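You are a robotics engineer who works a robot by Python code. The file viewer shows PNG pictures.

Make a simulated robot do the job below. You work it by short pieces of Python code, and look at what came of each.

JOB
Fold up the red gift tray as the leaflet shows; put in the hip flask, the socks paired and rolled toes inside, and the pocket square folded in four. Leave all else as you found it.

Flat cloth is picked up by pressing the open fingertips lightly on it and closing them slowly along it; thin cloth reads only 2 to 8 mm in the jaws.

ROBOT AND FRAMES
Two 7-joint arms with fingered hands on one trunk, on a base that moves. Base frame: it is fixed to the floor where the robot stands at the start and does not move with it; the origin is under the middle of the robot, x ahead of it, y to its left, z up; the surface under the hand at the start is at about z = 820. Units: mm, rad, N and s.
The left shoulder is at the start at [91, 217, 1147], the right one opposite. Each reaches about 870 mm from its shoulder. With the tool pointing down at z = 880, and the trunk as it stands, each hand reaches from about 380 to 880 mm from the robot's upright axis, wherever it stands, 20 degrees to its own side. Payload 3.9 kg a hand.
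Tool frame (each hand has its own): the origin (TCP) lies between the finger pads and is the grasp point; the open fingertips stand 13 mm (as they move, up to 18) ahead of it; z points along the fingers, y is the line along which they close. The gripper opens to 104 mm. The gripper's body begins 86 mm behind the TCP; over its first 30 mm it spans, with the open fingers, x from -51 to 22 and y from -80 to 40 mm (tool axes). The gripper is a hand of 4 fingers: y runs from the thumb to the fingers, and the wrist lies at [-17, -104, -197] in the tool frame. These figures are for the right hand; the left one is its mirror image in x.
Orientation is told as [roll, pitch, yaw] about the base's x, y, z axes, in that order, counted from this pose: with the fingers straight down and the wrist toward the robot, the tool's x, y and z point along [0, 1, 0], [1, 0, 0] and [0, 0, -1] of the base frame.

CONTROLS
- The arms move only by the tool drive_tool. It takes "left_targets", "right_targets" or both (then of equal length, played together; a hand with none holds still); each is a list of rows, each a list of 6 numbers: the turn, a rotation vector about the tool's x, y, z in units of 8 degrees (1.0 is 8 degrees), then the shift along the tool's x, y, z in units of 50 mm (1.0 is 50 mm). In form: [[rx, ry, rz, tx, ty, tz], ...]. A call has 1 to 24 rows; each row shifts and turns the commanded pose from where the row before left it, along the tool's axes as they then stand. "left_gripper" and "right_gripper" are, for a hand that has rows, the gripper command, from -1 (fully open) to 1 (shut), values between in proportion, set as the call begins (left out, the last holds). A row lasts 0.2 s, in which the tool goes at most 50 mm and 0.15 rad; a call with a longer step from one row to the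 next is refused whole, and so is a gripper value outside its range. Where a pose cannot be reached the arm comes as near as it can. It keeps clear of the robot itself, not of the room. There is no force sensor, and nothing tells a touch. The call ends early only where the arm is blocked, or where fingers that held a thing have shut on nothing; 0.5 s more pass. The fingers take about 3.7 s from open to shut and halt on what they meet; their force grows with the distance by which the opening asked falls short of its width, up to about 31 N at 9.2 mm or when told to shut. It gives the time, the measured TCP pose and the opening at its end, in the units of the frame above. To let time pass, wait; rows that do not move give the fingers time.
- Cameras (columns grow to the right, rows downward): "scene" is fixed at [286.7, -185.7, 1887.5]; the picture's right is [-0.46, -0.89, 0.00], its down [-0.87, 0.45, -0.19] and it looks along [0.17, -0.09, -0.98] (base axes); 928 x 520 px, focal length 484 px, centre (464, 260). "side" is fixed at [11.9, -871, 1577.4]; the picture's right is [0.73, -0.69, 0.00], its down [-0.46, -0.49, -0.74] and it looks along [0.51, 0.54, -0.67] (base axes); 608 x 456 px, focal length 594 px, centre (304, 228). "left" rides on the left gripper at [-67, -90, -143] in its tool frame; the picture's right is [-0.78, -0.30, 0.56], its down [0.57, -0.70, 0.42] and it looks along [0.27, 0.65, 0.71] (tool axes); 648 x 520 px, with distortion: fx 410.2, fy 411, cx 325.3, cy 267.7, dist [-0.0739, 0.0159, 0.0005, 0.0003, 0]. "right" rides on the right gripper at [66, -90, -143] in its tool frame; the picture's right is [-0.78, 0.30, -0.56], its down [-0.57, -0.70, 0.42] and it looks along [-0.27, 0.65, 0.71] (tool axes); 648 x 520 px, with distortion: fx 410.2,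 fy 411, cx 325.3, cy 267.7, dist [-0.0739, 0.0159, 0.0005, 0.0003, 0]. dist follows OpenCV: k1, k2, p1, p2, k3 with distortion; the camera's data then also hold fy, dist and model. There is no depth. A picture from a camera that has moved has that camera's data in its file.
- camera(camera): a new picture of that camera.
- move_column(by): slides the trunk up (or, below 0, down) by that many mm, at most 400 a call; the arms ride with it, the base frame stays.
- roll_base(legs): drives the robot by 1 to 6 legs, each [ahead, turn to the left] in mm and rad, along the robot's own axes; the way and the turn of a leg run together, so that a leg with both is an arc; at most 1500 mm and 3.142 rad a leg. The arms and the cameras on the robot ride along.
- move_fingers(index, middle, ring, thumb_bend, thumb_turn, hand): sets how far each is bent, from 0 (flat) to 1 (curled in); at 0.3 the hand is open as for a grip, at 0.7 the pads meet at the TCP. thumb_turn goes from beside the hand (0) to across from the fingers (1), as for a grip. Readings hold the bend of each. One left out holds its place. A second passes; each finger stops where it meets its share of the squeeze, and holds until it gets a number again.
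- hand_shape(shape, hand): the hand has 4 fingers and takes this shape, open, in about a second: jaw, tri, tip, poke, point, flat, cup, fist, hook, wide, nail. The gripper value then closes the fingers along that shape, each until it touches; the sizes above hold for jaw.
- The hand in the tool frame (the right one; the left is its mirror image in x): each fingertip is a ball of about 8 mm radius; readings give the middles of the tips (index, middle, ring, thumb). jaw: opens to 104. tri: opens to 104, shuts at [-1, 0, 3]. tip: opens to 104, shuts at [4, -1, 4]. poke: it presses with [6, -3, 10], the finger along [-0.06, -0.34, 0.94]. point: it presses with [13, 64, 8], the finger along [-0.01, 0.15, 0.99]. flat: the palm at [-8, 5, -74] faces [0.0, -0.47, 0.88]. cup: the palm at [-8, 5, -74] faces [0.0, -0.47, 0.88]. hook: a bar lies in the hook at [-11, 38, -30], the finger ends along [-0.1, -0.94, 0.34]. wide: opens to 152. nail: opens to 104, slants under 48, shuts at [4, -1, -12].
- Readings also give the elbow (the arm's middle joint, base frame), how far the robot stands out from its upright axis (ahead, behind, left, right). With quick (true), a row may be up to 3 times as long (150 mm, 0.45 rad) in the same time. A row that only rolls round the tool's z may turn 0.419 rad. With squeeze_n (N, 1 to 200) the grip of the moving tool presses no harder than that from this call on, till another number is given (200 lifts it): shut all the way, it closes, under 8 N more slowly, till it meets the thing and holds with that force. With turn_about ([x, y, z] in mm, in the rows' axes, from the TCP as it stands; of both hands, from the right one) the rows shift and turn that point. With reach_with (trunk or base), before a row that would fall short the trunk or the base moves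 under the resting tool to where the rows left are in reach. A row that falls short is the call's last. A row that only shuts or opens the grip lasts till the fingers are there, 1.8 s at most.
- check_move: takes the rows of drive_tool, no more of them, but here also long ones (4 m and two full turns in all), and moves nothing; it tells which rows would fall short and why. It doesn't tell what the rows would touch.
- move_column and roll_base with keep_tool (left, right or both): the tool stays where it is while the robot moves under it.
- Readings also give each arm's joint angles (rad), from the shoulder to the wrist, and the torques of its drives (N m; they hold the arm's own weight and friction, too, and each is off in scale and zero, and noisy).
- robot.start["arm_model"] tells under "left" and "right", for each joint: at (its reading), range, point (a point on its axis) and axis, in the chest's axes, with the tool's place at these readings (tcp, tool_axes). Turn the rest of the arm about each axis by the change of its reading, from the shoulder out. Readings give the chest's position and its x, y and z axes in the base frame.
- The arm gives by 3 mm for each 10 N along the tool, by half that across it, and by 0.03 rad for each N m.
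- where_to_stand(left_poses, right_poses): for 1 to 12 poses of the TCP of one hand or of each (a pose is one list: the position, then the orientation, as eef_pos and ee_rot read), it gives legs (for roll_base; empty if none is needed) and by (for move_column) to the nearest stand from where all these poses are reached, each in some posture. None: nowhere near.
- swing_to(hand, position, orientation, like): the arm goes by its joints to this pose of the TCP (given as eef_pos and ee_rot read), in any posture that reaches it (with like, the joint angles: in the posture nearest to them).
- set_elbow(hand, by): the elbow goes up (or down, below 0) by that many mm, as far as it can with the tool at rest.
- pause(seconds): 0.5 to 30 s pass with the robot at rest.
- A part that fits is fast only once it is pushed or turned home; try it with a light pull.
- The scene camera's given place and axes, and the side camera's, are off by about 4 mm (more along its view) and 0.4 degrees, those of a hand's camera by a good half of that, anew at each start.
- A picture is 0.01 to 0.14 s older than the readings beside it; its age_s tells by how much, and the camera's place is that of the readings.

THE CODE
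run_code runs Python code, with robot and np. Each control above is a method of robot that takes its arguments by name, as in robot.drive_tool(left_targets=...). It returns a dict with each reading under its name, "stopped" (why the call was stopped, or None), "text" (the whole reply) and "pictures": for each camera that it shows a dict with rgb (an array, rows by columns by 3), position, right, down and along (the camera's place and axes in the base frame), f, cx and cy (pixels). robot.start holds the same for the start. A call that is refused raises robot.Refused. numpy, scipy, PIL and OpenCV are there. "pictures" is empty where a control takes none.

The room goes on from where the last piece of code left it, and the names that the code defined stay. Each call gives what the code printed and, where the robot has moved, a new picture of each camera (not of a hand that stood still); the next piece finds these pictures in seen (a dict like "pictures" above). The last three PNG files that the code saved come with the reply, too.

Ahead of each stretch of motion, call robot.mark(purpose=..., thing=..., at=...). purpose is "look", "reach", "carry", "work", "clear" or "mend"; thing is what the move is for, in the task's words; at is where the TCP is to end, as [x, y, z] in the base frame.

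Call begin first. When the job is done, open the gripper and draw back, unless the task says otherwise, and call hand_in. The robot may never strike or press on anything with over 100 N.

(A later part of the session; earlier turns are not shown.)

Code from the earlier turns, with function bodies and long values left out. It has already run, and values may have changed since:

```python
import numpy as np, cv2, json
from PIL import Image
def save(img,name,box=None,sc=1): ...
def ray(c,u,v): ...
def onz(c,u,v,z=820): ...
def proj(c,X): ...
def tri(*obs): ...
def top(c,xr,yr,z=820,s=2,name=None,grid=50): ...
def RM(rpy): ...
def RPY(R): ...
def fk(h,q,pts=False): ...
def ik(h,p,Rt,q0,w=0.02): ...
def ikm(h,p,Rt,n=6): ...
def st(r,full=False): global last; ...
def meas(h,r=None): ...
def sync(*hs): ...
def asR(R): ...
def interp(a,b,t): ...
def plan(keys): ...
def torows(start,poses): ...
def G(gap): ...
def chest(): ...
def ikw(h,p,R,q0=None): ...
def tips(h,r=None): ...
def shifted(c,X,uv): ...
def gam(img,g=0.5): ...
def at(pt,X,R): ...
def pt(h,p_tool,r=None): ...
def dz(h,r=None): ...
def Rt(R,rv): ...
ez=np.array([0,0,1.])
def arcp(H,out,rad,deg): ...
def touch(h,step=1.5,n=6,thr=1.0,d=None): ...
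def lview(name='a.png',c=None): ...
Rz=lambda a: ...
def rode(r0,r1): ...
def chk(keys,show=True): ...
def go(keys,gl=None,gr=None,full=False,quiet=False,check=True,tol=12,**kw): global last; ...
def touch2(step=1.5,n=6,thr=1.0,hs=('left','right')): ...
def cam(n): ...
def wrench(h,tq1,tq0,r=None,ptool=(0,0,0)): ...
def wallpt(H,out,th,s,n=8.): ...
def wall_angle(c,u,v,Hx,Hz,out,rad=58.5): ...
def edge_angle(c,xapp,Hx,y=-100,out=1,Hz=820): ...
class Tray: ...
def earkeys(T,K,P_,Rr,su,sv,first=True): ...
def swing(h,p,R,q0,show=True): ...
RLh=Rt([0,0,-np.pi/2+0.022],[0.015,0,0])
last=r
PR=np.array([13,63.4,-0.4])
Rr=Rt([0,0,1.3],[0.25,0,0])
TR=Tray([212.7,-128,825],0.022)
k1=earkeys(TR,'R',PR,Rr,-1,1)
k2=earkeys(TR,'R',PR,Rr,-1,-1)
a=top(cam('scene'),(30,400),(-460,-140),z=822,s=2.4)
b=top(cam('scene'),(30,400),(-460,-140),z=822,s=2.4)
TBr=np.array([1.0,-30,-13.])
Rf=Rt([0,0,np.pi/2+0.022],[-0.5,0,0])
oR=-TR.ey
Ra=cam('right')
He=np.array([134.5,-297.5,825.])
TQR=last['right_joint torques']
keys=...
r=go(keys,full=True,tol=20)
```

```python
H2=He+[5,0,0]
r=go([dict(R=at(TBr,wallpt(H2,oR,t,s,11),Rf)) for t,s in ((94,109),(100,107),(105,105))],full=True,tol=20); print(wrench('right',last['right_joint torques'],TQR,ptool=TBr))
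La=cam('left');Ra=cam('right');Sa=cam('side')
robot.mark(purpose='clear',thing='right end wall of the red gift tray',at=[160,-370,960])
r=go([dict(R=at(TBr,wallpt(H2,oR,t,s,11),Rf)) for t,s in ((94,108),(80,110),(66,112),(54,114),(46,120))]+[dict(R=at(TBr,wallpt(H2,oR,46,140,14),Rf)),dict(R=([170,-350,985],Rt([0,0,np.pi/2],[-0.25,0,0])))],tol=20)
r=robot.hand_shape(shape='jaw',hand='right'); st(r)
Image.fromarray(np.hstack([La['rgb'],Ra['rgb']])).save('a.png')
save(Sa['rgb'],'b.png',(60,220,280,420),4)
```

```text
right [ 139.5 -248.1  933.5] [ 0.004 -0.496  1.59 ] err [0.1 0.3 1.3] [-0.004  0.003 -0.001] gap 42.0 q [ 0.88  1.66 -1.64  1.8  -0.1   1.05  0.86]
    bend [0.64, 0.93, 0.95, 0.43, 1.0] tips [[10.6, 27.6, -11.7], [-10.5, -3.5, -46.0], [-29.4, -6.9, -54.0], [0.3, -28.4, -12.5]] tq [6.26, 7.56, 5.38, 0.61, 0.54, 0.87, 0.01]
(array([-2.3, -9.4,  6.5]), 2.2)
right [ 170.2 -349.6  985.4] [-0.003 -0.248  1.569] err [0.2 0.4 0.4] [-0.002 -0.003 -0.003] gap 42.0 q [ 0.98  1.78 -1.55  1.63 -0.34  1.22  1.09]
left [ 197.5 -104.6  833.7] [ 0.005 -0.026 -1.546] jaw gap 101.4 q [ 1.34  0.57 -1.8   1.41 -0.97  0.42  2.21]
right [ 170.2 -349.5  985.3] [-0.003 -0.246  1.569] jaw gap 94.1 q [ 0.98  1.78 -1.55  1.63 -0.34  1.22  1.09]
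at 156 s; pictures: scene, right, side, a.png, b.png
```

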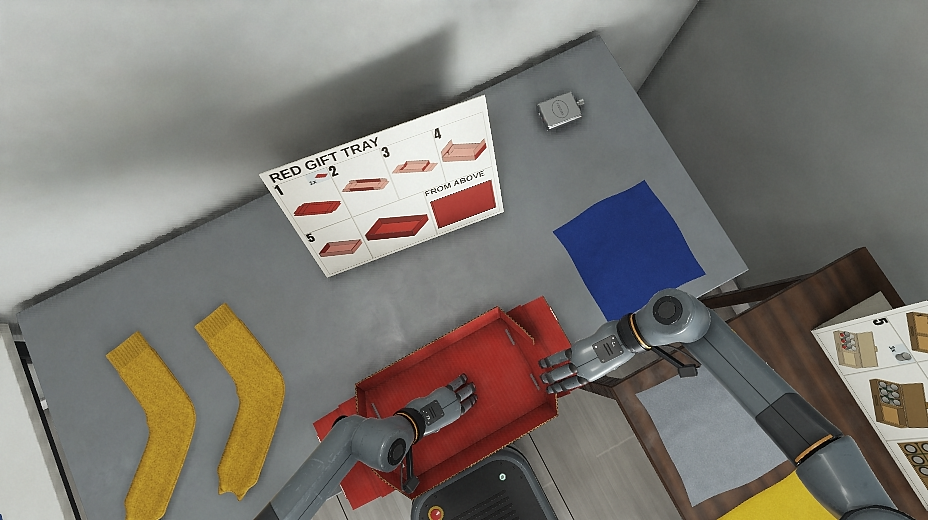

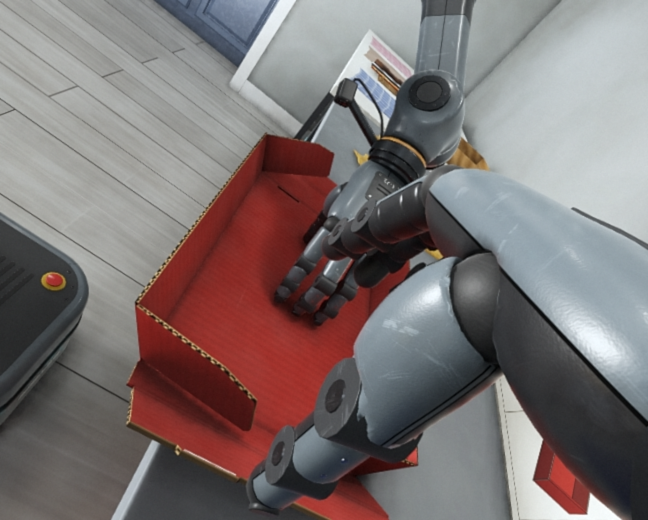

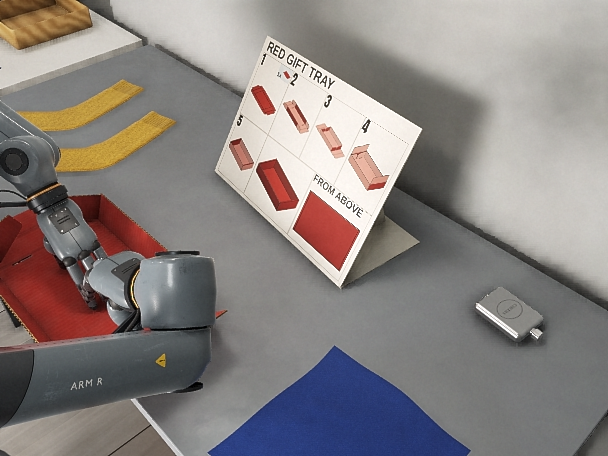

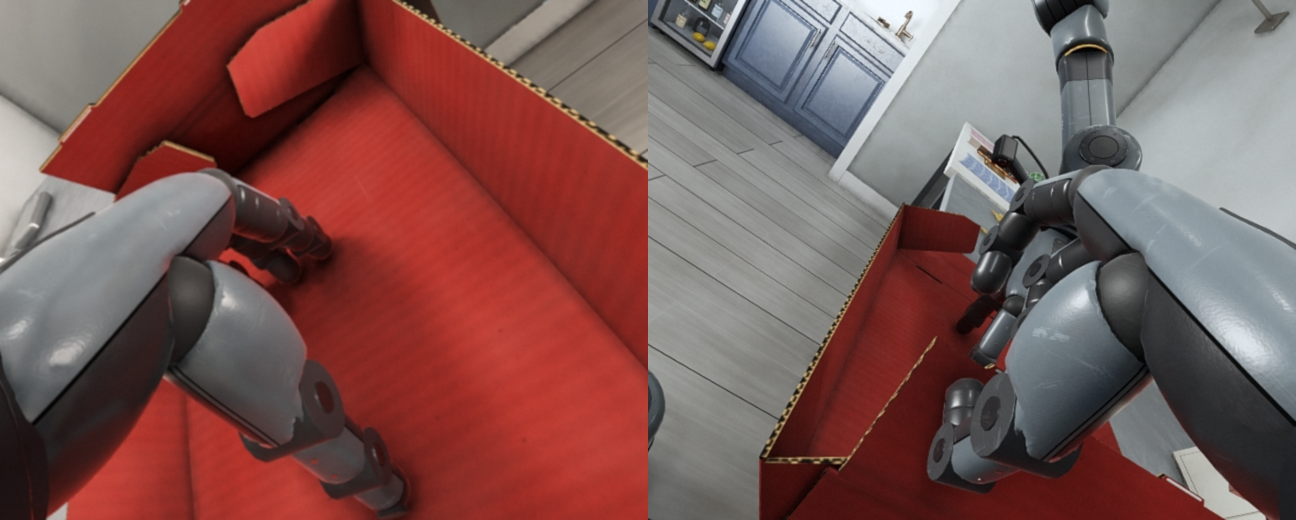

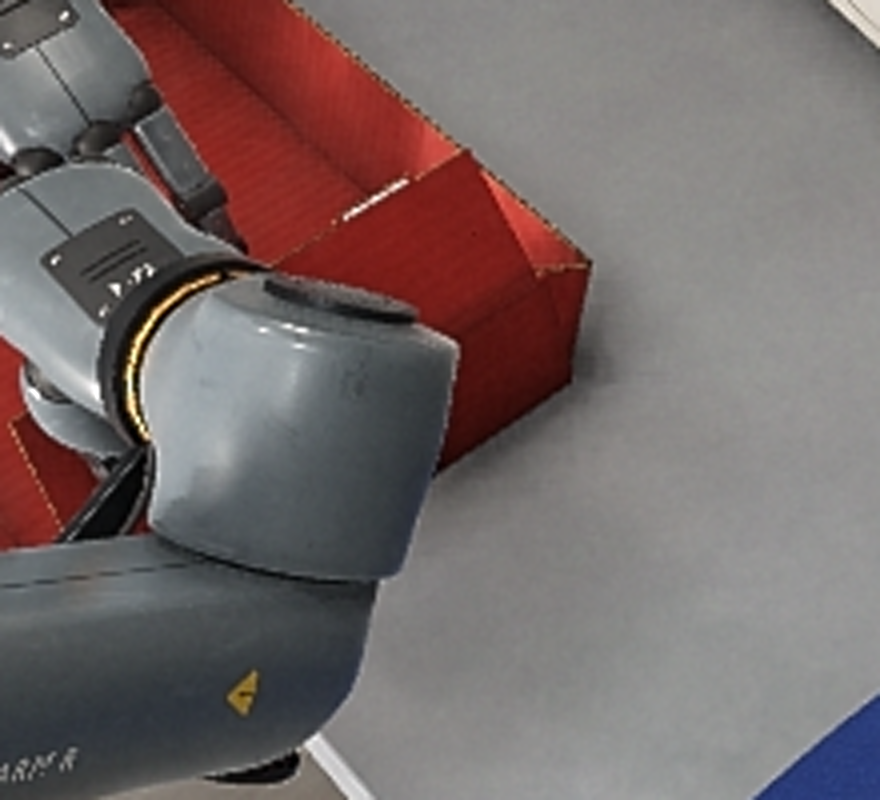

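```python
RRh=Rt([0,0,np.pi/2+0.022],[0.02,0,0])
robot.mark(purpose='reach',thing='left end wall of the red gift tray',at=[125,150,815])
keys=[dict(L=([197.5,-103,850],RLh),v=10),dict(L=([197.5,-90,925],RLh),R=([190,-290,975],Rt([0,0,np.pi/2],[-0.1,0,0]))),dict(L=([165,60,935],None),R=([204,-160,930],RRh)),dict(L=([125,190,925],Rt([0,0,-np.pi/2+0.022],[-0.1,0,0])),R=([204,-152,848],RRh)),dict(R=([204,-152,828],RRh),v=6)]
r=go(keys,full=True,tol=20)
r=robot.hand_shape(shape='nail',hand='left'); last=r
La=cam('left')
top(La,(60,330),(-60,240),z=821.5,s=4,name='a.png',grid=10)
top(cam('scene'),(30,400),(-480,220),z=822,s=2.2,name='b.png');
```

```text
left [124.9 189.7 925.1] [ 0.002 -0.101 -1.548] err [-0.1 -0.3  0.1] [-0.001 -0.002  0.001] gap 101.4 q [ 1.09  1.65 -1.68  2.04 -0.67  0.68  1.49]
    bend [0.31, 0.3, 0.3, 0.29, 0.98] tips [[-12.0, 58.9, 3.4], [11.1, 60.9, 3.8], [34.0, 59.2, 1.0], [0.2, -60.3, 1.2]] tq [11.76, 5.42, 7.02, 0.52, 0.97, 0.12, 0.32]
right [ 206.5 -151.4  837. ] [-0.014 -0.023  1.595] err [2.5 0.6 9. ] [ 0.043 -0.013  0.002] gap 96.4 q [ 1.04  1.21 -1.62  1.62 -0.8   0.68  1.57]
    bend [0.3, 0.31, 0.3, 0.35, 0.98] tips [[12.5, 59.4, 3.0], [-11.4, 59.6, 3.9], [-34.9, 58.8, 0.4], [0.1, -61.1, 0.9]] tq [5.5, 3.74, 1.16, -0.76, -1.16, -0.88, 0.0]
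at 163 s; pictures: scene, right, left, side, a.png, b.png
```

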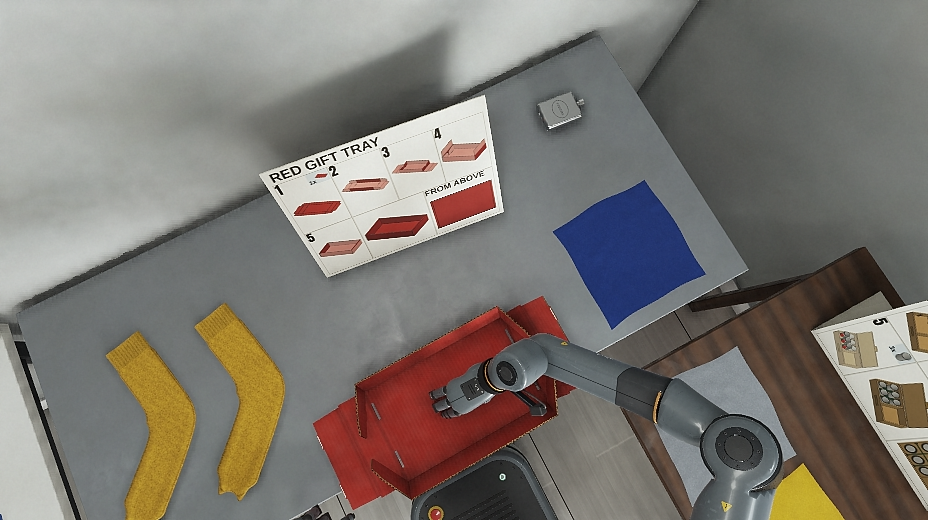

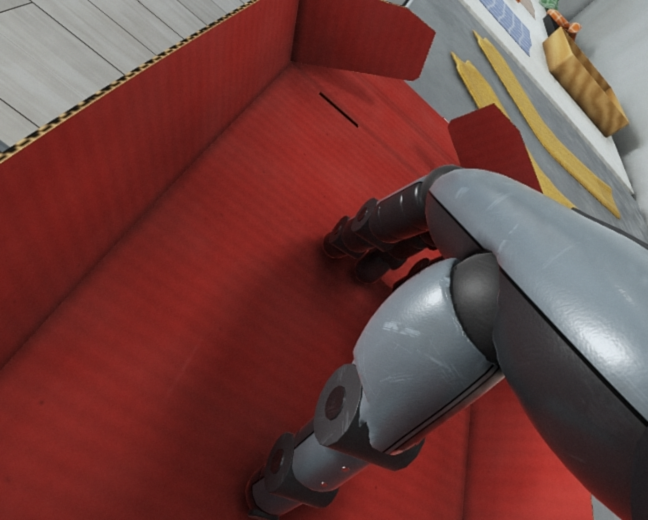

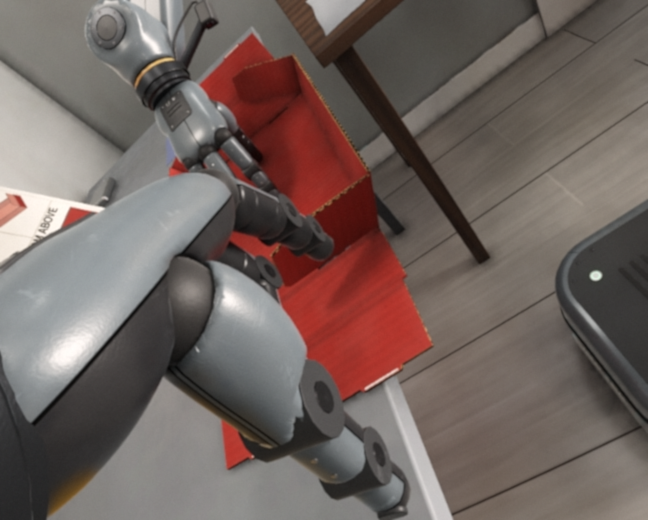

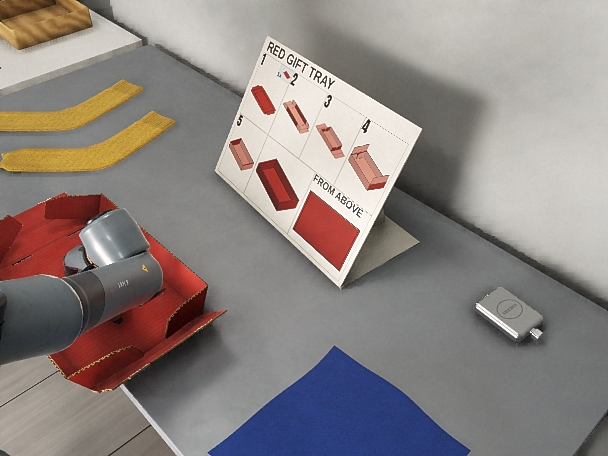

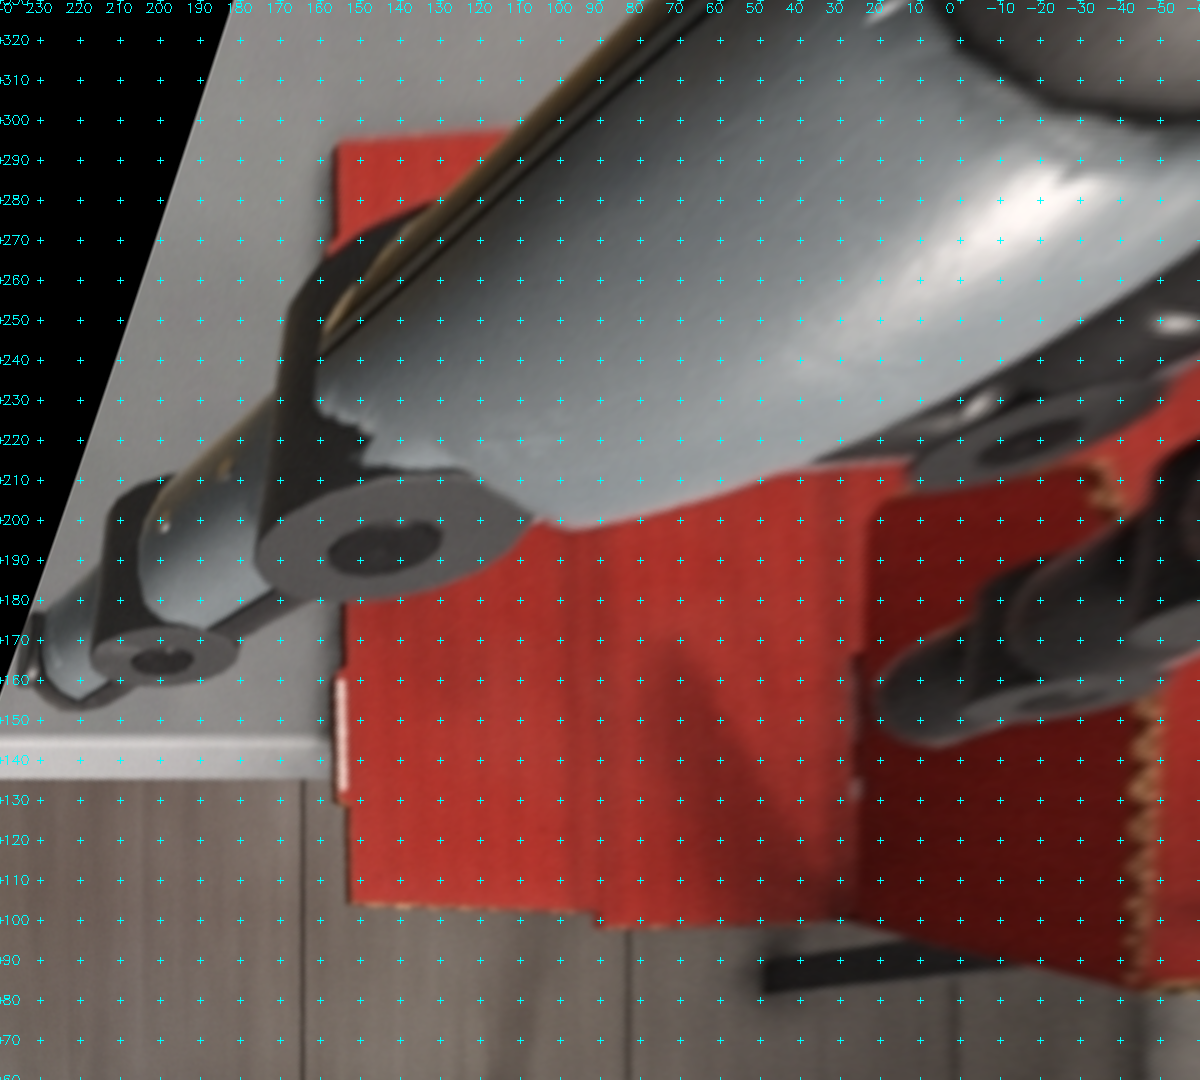

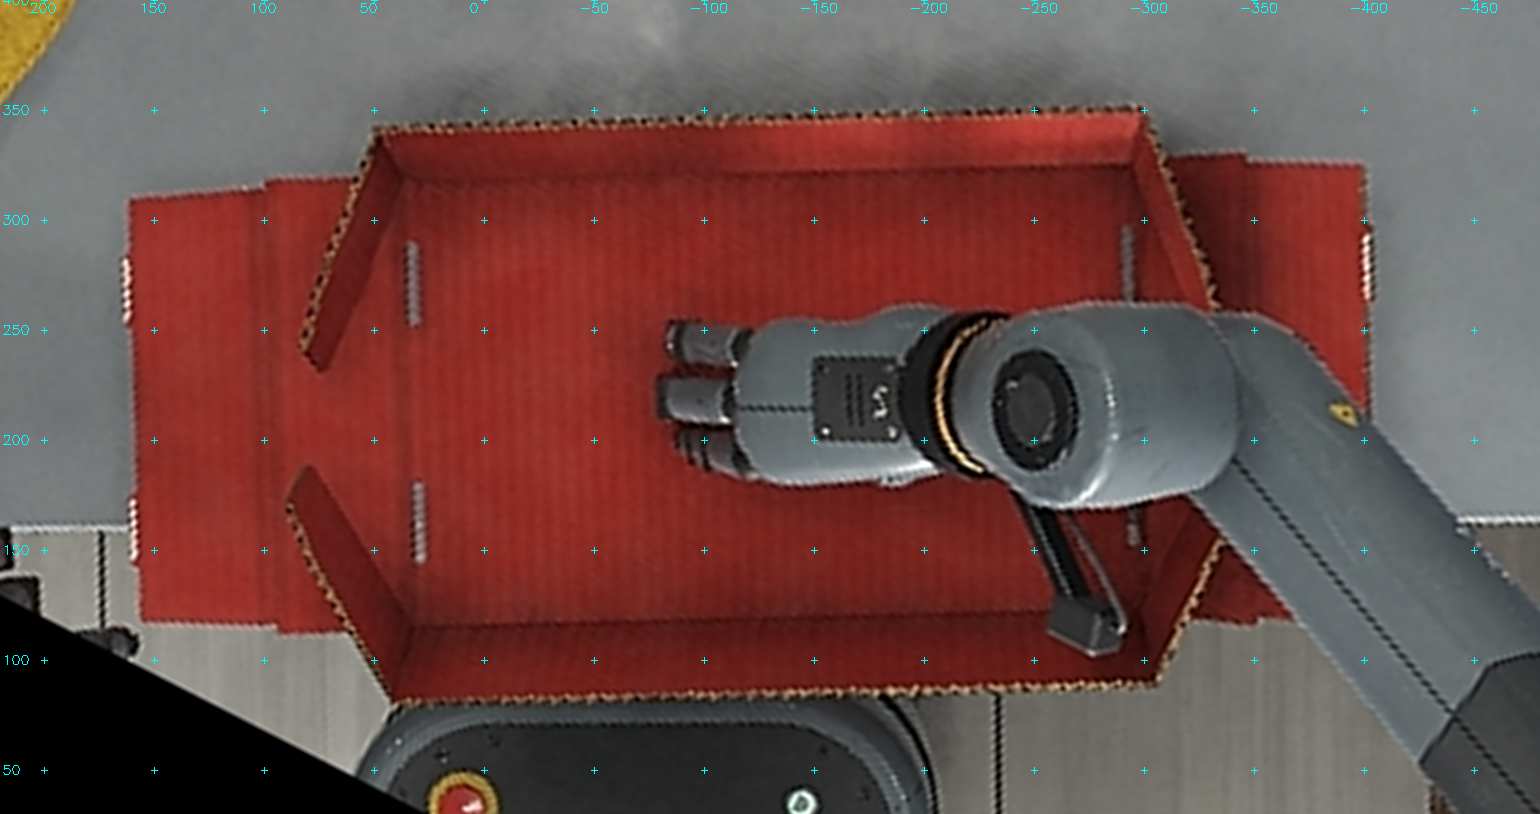

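```python
TBl=np.array([-1.0,-30,-13.]); Rfl=Rt([0,0,-np.pi/2+0.022],[-0.5,0,0]); Hl=np.array([125,30.5,820.]); oL=TR.ey
robot.mark(purpose='reach',thing='left end wall of the red gift tray',at=[122,120,812])
r=go([dict(L=at(TBl,Hl+150*oL+55*ez,Rfl),v=15,w=0.06),dict(L=at(TBl,Hl+146*oL+15*ez,Rfl),v=12),dict(L=at(TBl,Hl+142*oL-8*ez,Rfl),v=8)],gl=G(42),full=True); print(tips('left'))
La=cam('left')
top(La,(70,250),(-10,220),z=821.5,s=5,name='a.png',grid=10);
```

```text
left [123.2 139.4 815. ] [-0.002 -0.501 -1.549] err [-0.4 -0.5  0. ] [-0.001  0.002 -0.001] gap 41.6 q [ 0.67  1.31 -1.58  1.76 -0.09  0.71  0.74]
    bend [0.64, 0.93, 0.95, 0.43, 1.0] tips [[-10.3, 28.4, -12.5], [10.9, -3.2, -45.1], [30.0, -7.4, -54.8], [-0.6, -29.6, -12.8]] tq [11.76, 7.45, 6.15, 2.35, 0.19, 0.6, 0.3]
[[113.3 120.3 839.6]
 [133.7 164.1 853. ]
 [152.6 172.8 859.5]
 [121.9 171.5 812. ]]
at 166 s; pictures: scene, left, side, a.png
```

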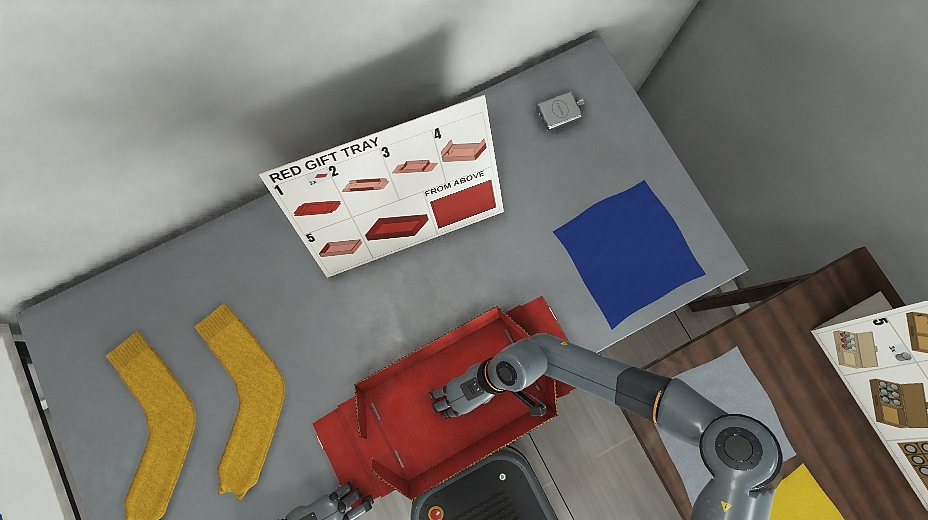

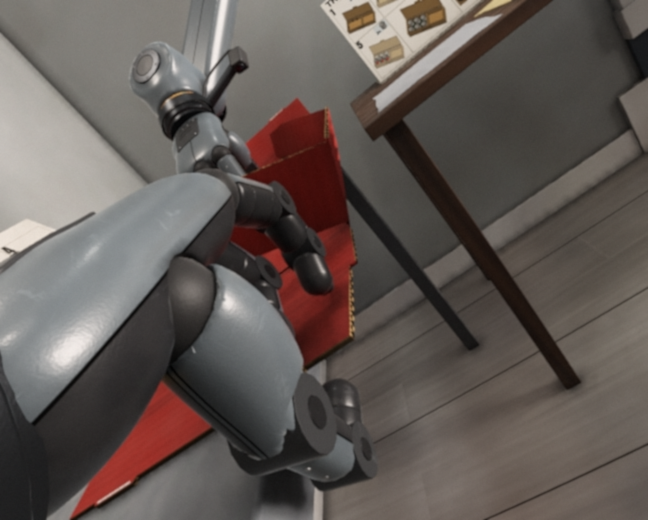

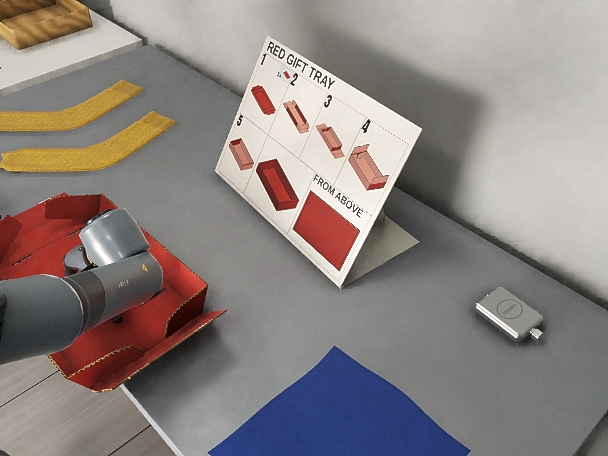

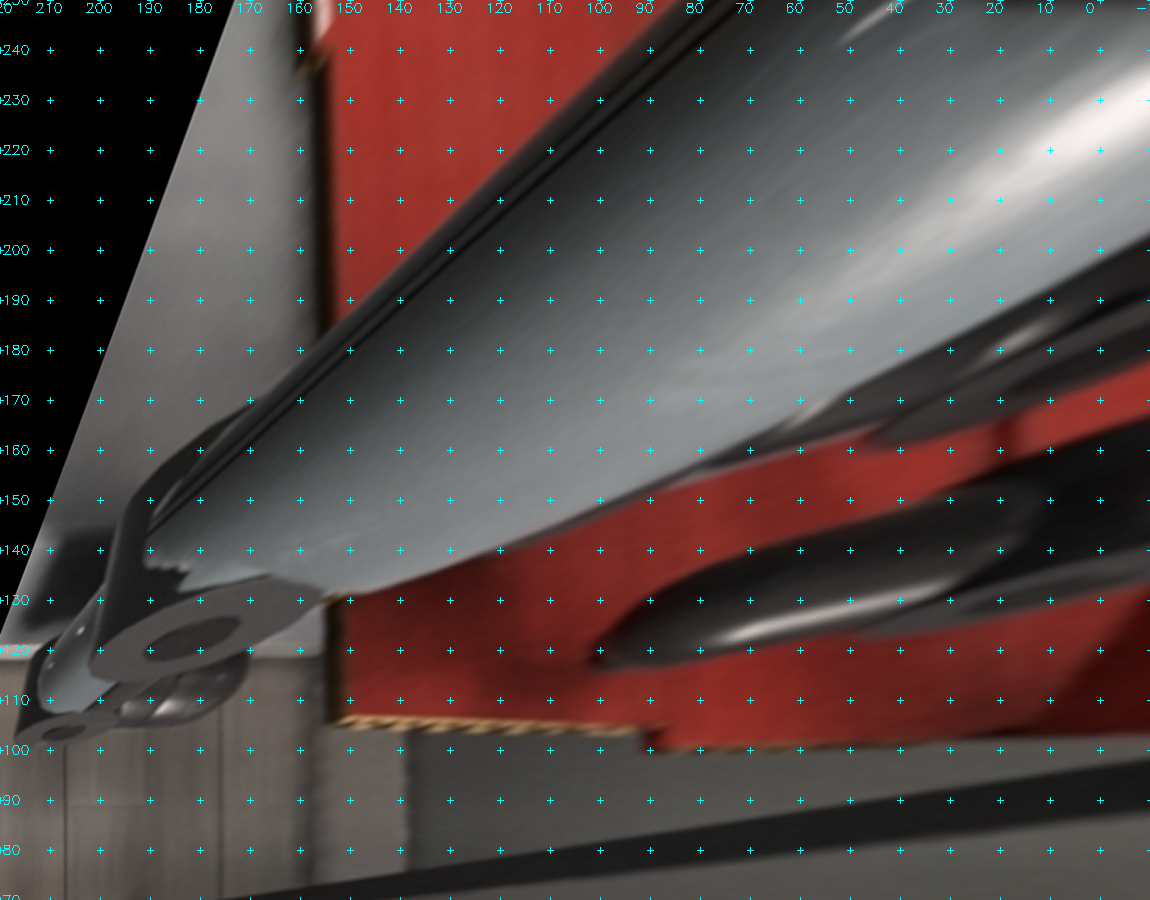

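```python
robot.mark(purpose='work',thing='left end wall of the red gift tray',at=[130,-15,930])
Hl=np.array([125,29.5,820.]); H2=Hl+[5,0,0]
keys=[dict(L=at(TBl,Hl+134*oL-13*ez,Rfl)),dict(L=at(TBl,Hl+111*oL-13*ez,Rfl),v=8)]+[dict(L=at(TBl,wallpt(Hl+[min(t/10,5),0,0],oL,t,s,11),Rfl)) for t,s in ((4,110),(11,110),(20,110),(30,110),(40,110),(50,110),(60,110),(70,110),(79,110),(87,110),(94,108),(100,105),(104,102))]
r=go(keys,full=True,tol=20); print(tips('left'))
La=cam('left');Ra=cam('right');Sa=cam('scene')
robot.mark(purpose='clear',thing='left end wall of the red gift tray',at=[190,195,950])
r=go([dict(L=at(TBl,wallpt(H2,oL,t,s,11),Rfl)) for t,s in ((94,106),(80,110),(66,112),(54,114),(44,118))]+[dict(L=at(TBl,wallpt(H2,oL,42,136,14),Rfl)),dict(L=([170,215,950],Rt([0,0,-np.pi/2+0.022],[-0.25,0,0])),v=25)],tol=20)
r=robot.hand_shape(shape='jaw',hand='left'); st(r,True)
Image.fromarray(np.hstack([La['rgb'],Ra['rgb']])).save('a.png')
Image.fromarray(np.hstack([top(Sa,(60,380),(-60,200),z=822,s=3),top(cam('scene'),(60,380),(-60,200),z=822,s=3)])).save('b.png')
```

```text
left [131.4 -16.4 925.2] [-0.004 -0.496 -1.552] err [-0.6  0.6  0.6] [ 0.004  0.004 -0.005] gap 42.0 q [ 0.98  1.17 -1.62  2.03 -0.21  0.34  1.15]
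    bend [0.64, 0.93, 0.95, 0.43, 1.0] tips [[-10.3, 28.4, -11.1], [10.9, -3.2, -45.1], [30.0, -7.4, -54.8], [0.5, -28.6, -13.6]] tq [14.02, 3.34, 6.56, 3.26, -0.02, 0.18, 0.37]
[[121.5 -36.3 948.5]
 [142.    8.1 963.3]
 [161.   16.7 969.8]
 [131.4  15.2 923.5]]
left [169.3 214.7 948.7] [ 0.002 -0.255 -1.55 ] err [-0.7 -0.3 -1.3] [-0.005 -0.002 -0.001] gap 41.8 q [ 1.05  1.63 -1.63  1.87 -0.39  0.84  1.24]
left [169.3 214.7 948.8] [ 0.002 -0.255 -1.55 ] jaw gap 90.7 q [ 1.05  1.63 -1.63  1.87 -0.39  0.84  1.24]
    bend [0.33, 0.34, 0.36, 0.38, 0.98] tips [[-11.9, 56.9, 3.7], [11.0, 53.9, 4.2], [34.2, 52.1, 1.4], [0.0, -57.4, 1.8]] tq [12.93, 6.59, 7.59, -0.07, 0.94, 0.25, 0.33] elb [-92.9, 494.9, 1270.8]
right [ 207.3 -150.1  837.2] [-0.014 -0.023  1.592] jaw gap 97.0 q [ 1.04  1.21 -1.62  1.62 -0.8   0.68  1.57]
    bend [0.3, 0.3, 0.3, 0.35, 0.98] tips [[12.5, 59.4, 3.0], [-10.7, 60.4, 4.0], [-34.9, 58.8, 0.4], [0.1, -61.1, 0.9]] tq [4.87, 5.06, 0.13, -0.89, -1.46, -0.22, -0.09] elb [-2.9, -451.0, 1201.0]
base [-262.3, -3.5, 0.004] chest [-266.5, -1.2, 1228.6] t 174.7
at 175 s; pictures: scene, left, side, a.png, b.png
```

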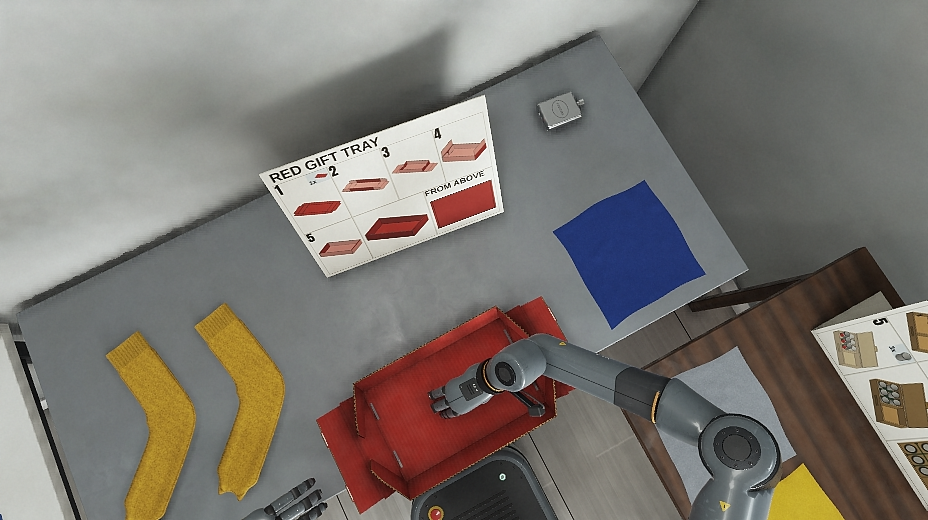

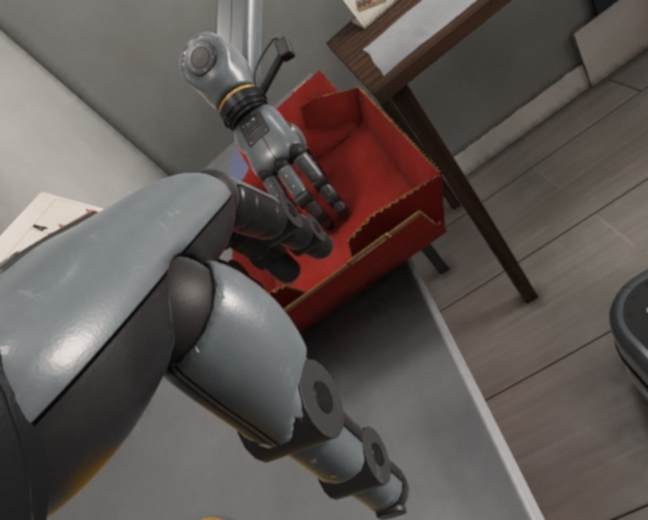

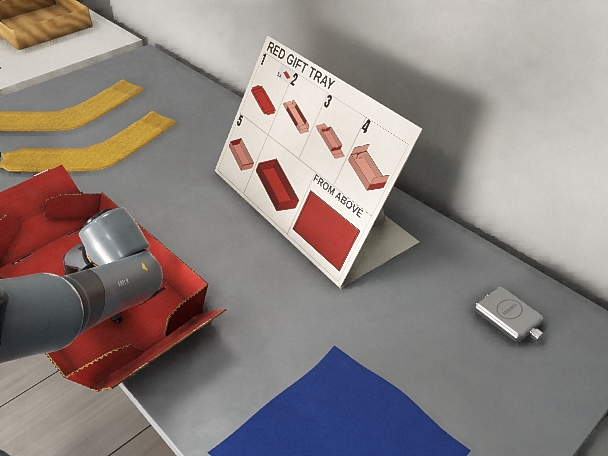

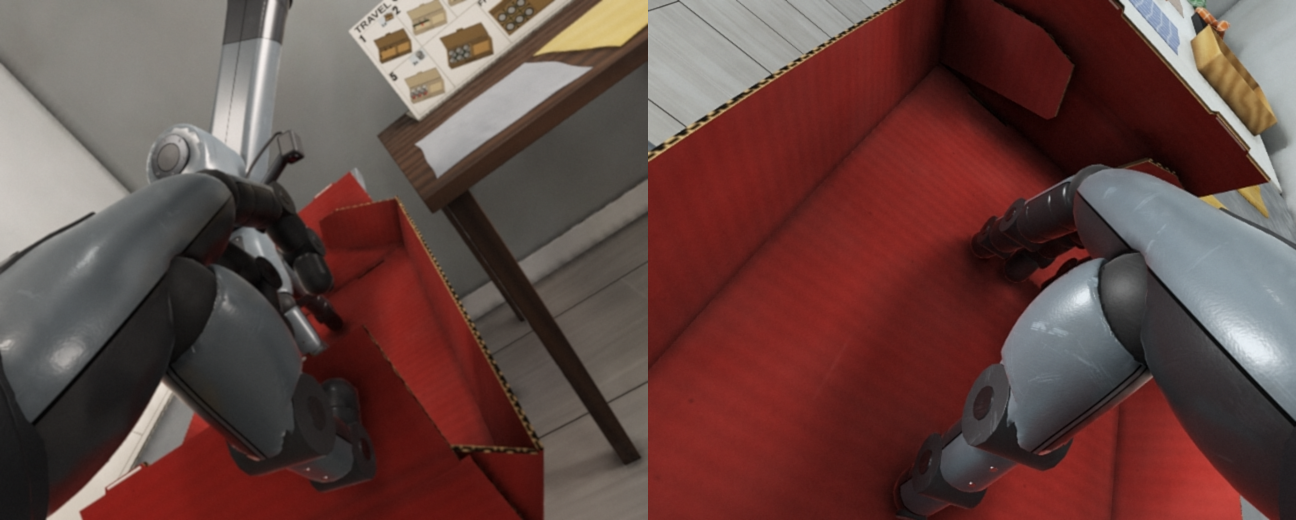

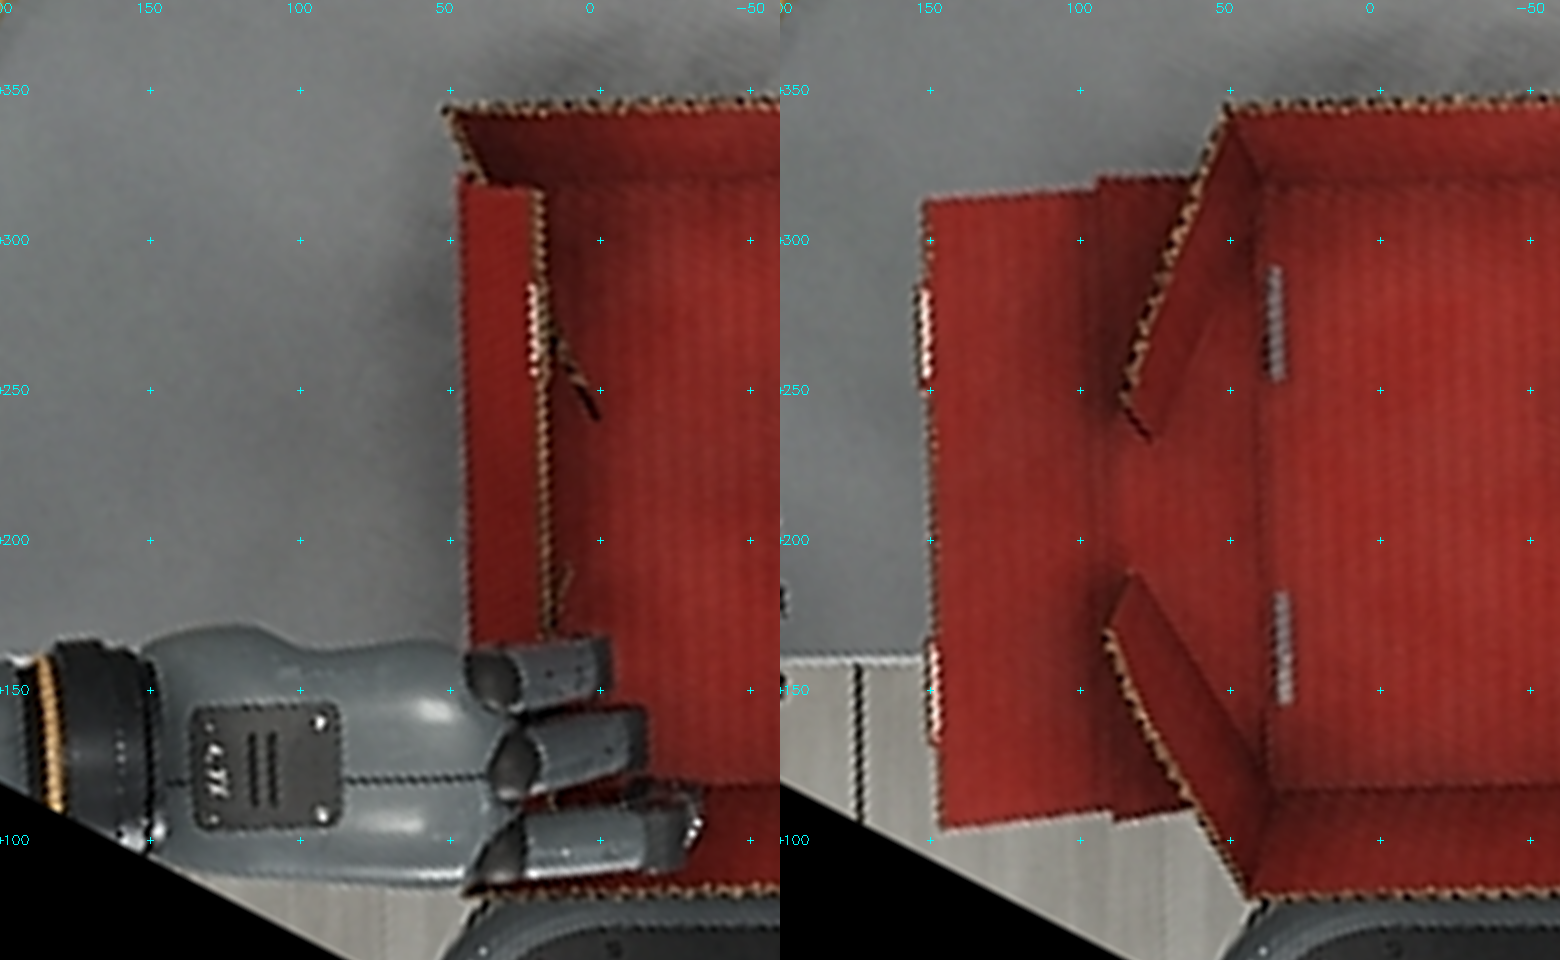

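```python
class End:
    def __init__(s,H,out): s.H=np.array(H,float); s.o=np.array(out,float)
    def P(s,u,z,v=0): return s.H+u*s.o+z*ez+v*TR.ex
    def uz(s,X): return np.stack([(np.array(X)-s.H)@s.o,(np.array(X)-s.H)@ez],-1).round(1)
def roll_uz(phi,s_,n=9.5,th=90):
    t=np.radians(th); f=np.radians(phi); A=60*np.array([np.cos(t),np.sin(t)]); B=A+7*np.array([np.cos(t+f/2),np.sin(t+f/2)])
    return B+s_*np.array([np.cos(t+f),np.sin(t+f)])+n*np.array([np.sin(t+f),-np.cos(t+f)])
EL=End([201,33.5,820],TR.ey)
RL_=lambda p: Rt([0,0,-np.pi/2+0.022],[p,0,0])
robot.mark(purpose='reach',thing='left inner wall of the red gift tray',at=[190,168,890])
MF=np.array([11,29,7.])
r=go([dict(L=at(MF,EL.P(118,110),RL_(-0.42)),n=5),dict(L=at(MF,EL.P(108,82),RL_(-0.5)),n=6)],gl=G(42),full=True)
print(EL.uz(tips('left')))
save(cam('left')['rgb'],'a.png',(200,130,520,480),3)
```

```text
left [186.1 169.7 893.3] [-0.002 -0.498 -1.552] err [-0.9 -0.3 -0.9] [ 0.002  0.002 -0.004] gap 42.6 q [ 0.85  1.39 -1.57  1.7  -0.12  0.86  0.94]
    bend [0.55, 0.54, 0.54, 0.53, 1.0] tips [[-8.8, 28.0, 4.8], [10.9, 28.2, 4.2], [32.2, 28.9, 1.2], [-0.6, -30.1, 2.5]] tq [13.93, 7.53, 7.58, 0.92, 0.69, 0.53, 0.33]
[[109.7  82.5]
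 [109.7  83.1]
 [110.4  86. ]
 [161.7  56.7]]
at 178 s; pictures: scene, left, side, a.png
```

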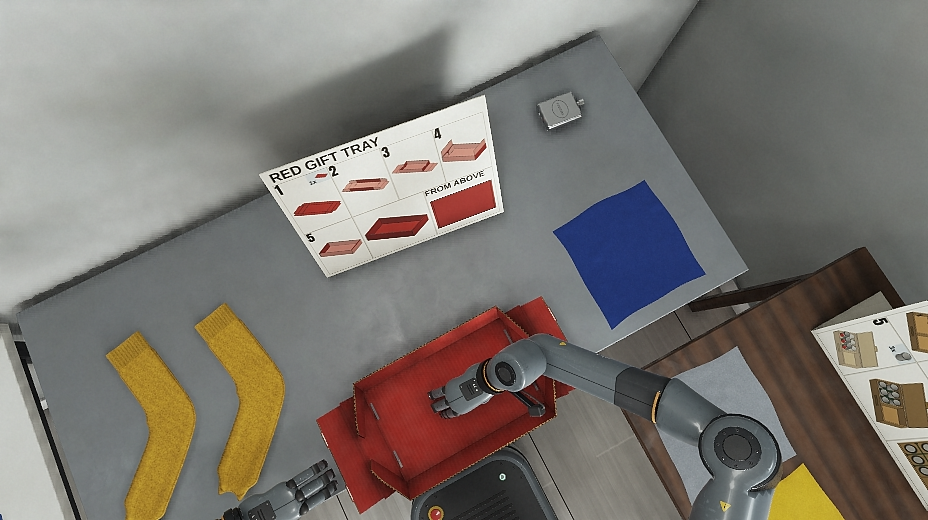

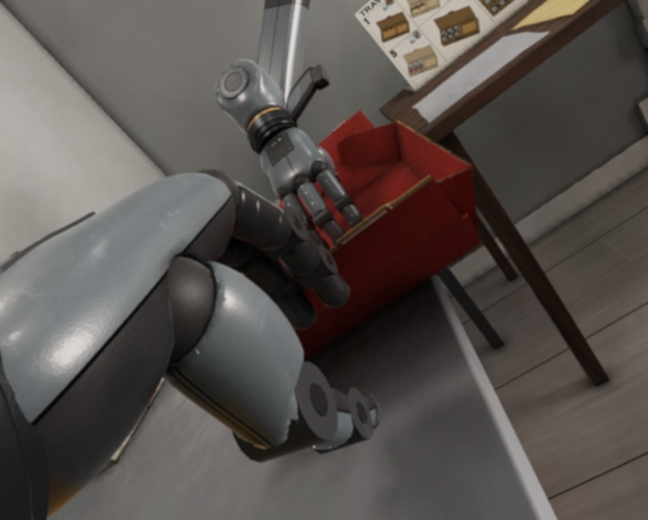

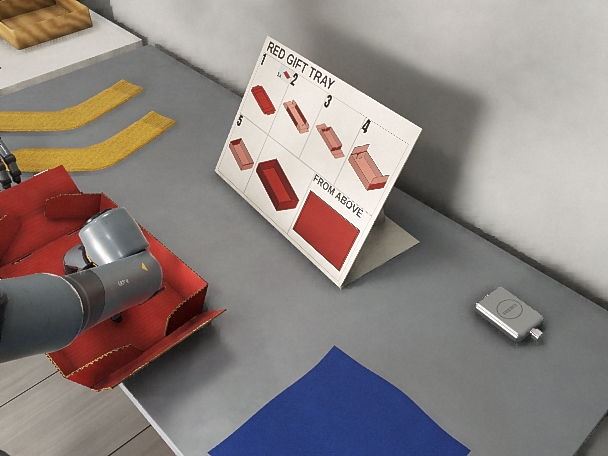

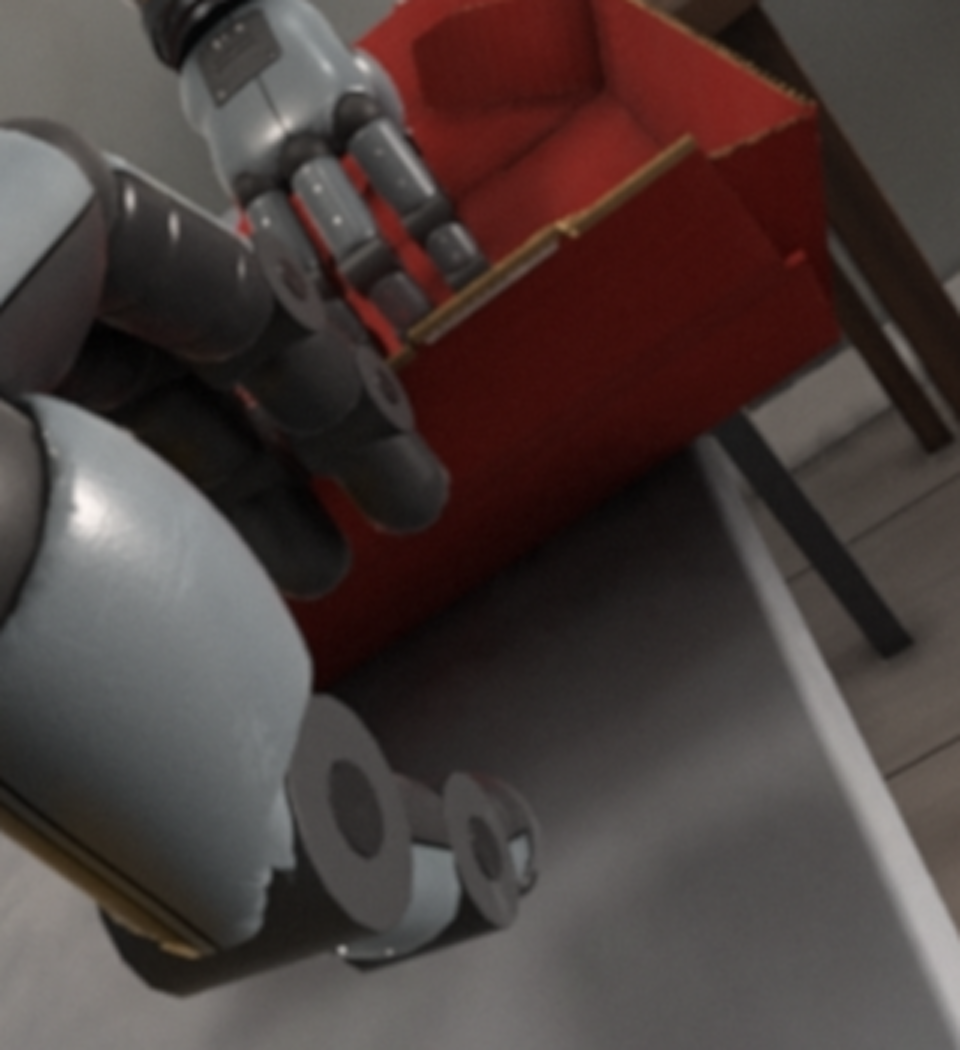

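```python
MF=np.array([10.9,28.2,4.2]); TQL=last['left_joint torques']
c=cam('left'); o,d=ray(c,200+690/3,130+143/3); 
for vv in (-95,): t=((EL.P(0,0,vv)-o)@TR.ex)/(d@TR.ex); print('edge corner u,z',EL.uz(o+t*d))
robot.mark(purpose='work',thing='left inner wall of the red gift tray',at=[190,20,900])
ramp=[(94,79),(82,88),(68,97),(54,104),(40,109),(25,113),(10,114.5)]
keys=[dict(L=at(MF,EL.P(u,z),RL_(-0.5))) for u,z in ramp]+[dict(L=at(MF,EL.P(*roll_uz(f,s_)),RL_(-0.5))) for f,s_ in ((15,47.5),(27,46),(39,44.5),(50,43),(60,41.5))]
r=go(keys,full=True,tol=20); print(EL.uz(tips('left')),wrench('left',last['left_joint torques'],TQL,ptool=MF))
def look_end(side='left'):
    a=cam('right');b=cam('left');s_=cam('scene')
    Image.fromarray(np.hstack([gam(a['rgb'],0.7),gam(b['rgb'],0.7)])).save('a.png')
    top(s_,(60,380),(-80,160) if side=='left' else (-420,-180),z=880,s=3.2,name='b.png'); return a,b,s_
look_end();
```

```text
edge corner u,z [14.8 69.1]
left [189.4  25.4 906.2] [-0.002 -0.506 -1.55 ] err [-0.9  0.1  1. ] [-0.006  0.002 -0.002] gap 42.4 q [ 0.97  1.15 -1.59  1.81 -0.15  0.54  1.09]
    bend [0.53, 0.53, 0.54, 0.53, 1.0] tips [[-8.8, 28.7, 4.0], [11.3, 30.9, 3.9], [32.2, 28.9, 1.2], [-0.6, -30.1, 2.5]] tq [14.21, 3.79, 6.99, 1.64, 0.11, 0.12, 0.21]
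[[-34.9  96.6]
 [-36.8  97.7]
 [-33.8  99.1]
 [ 17.3  69.4]] (array([-1.7,  8.9,  5.2]), 1.44)
at 183 s; pictures: scene, left, side, a.png, b.png
```

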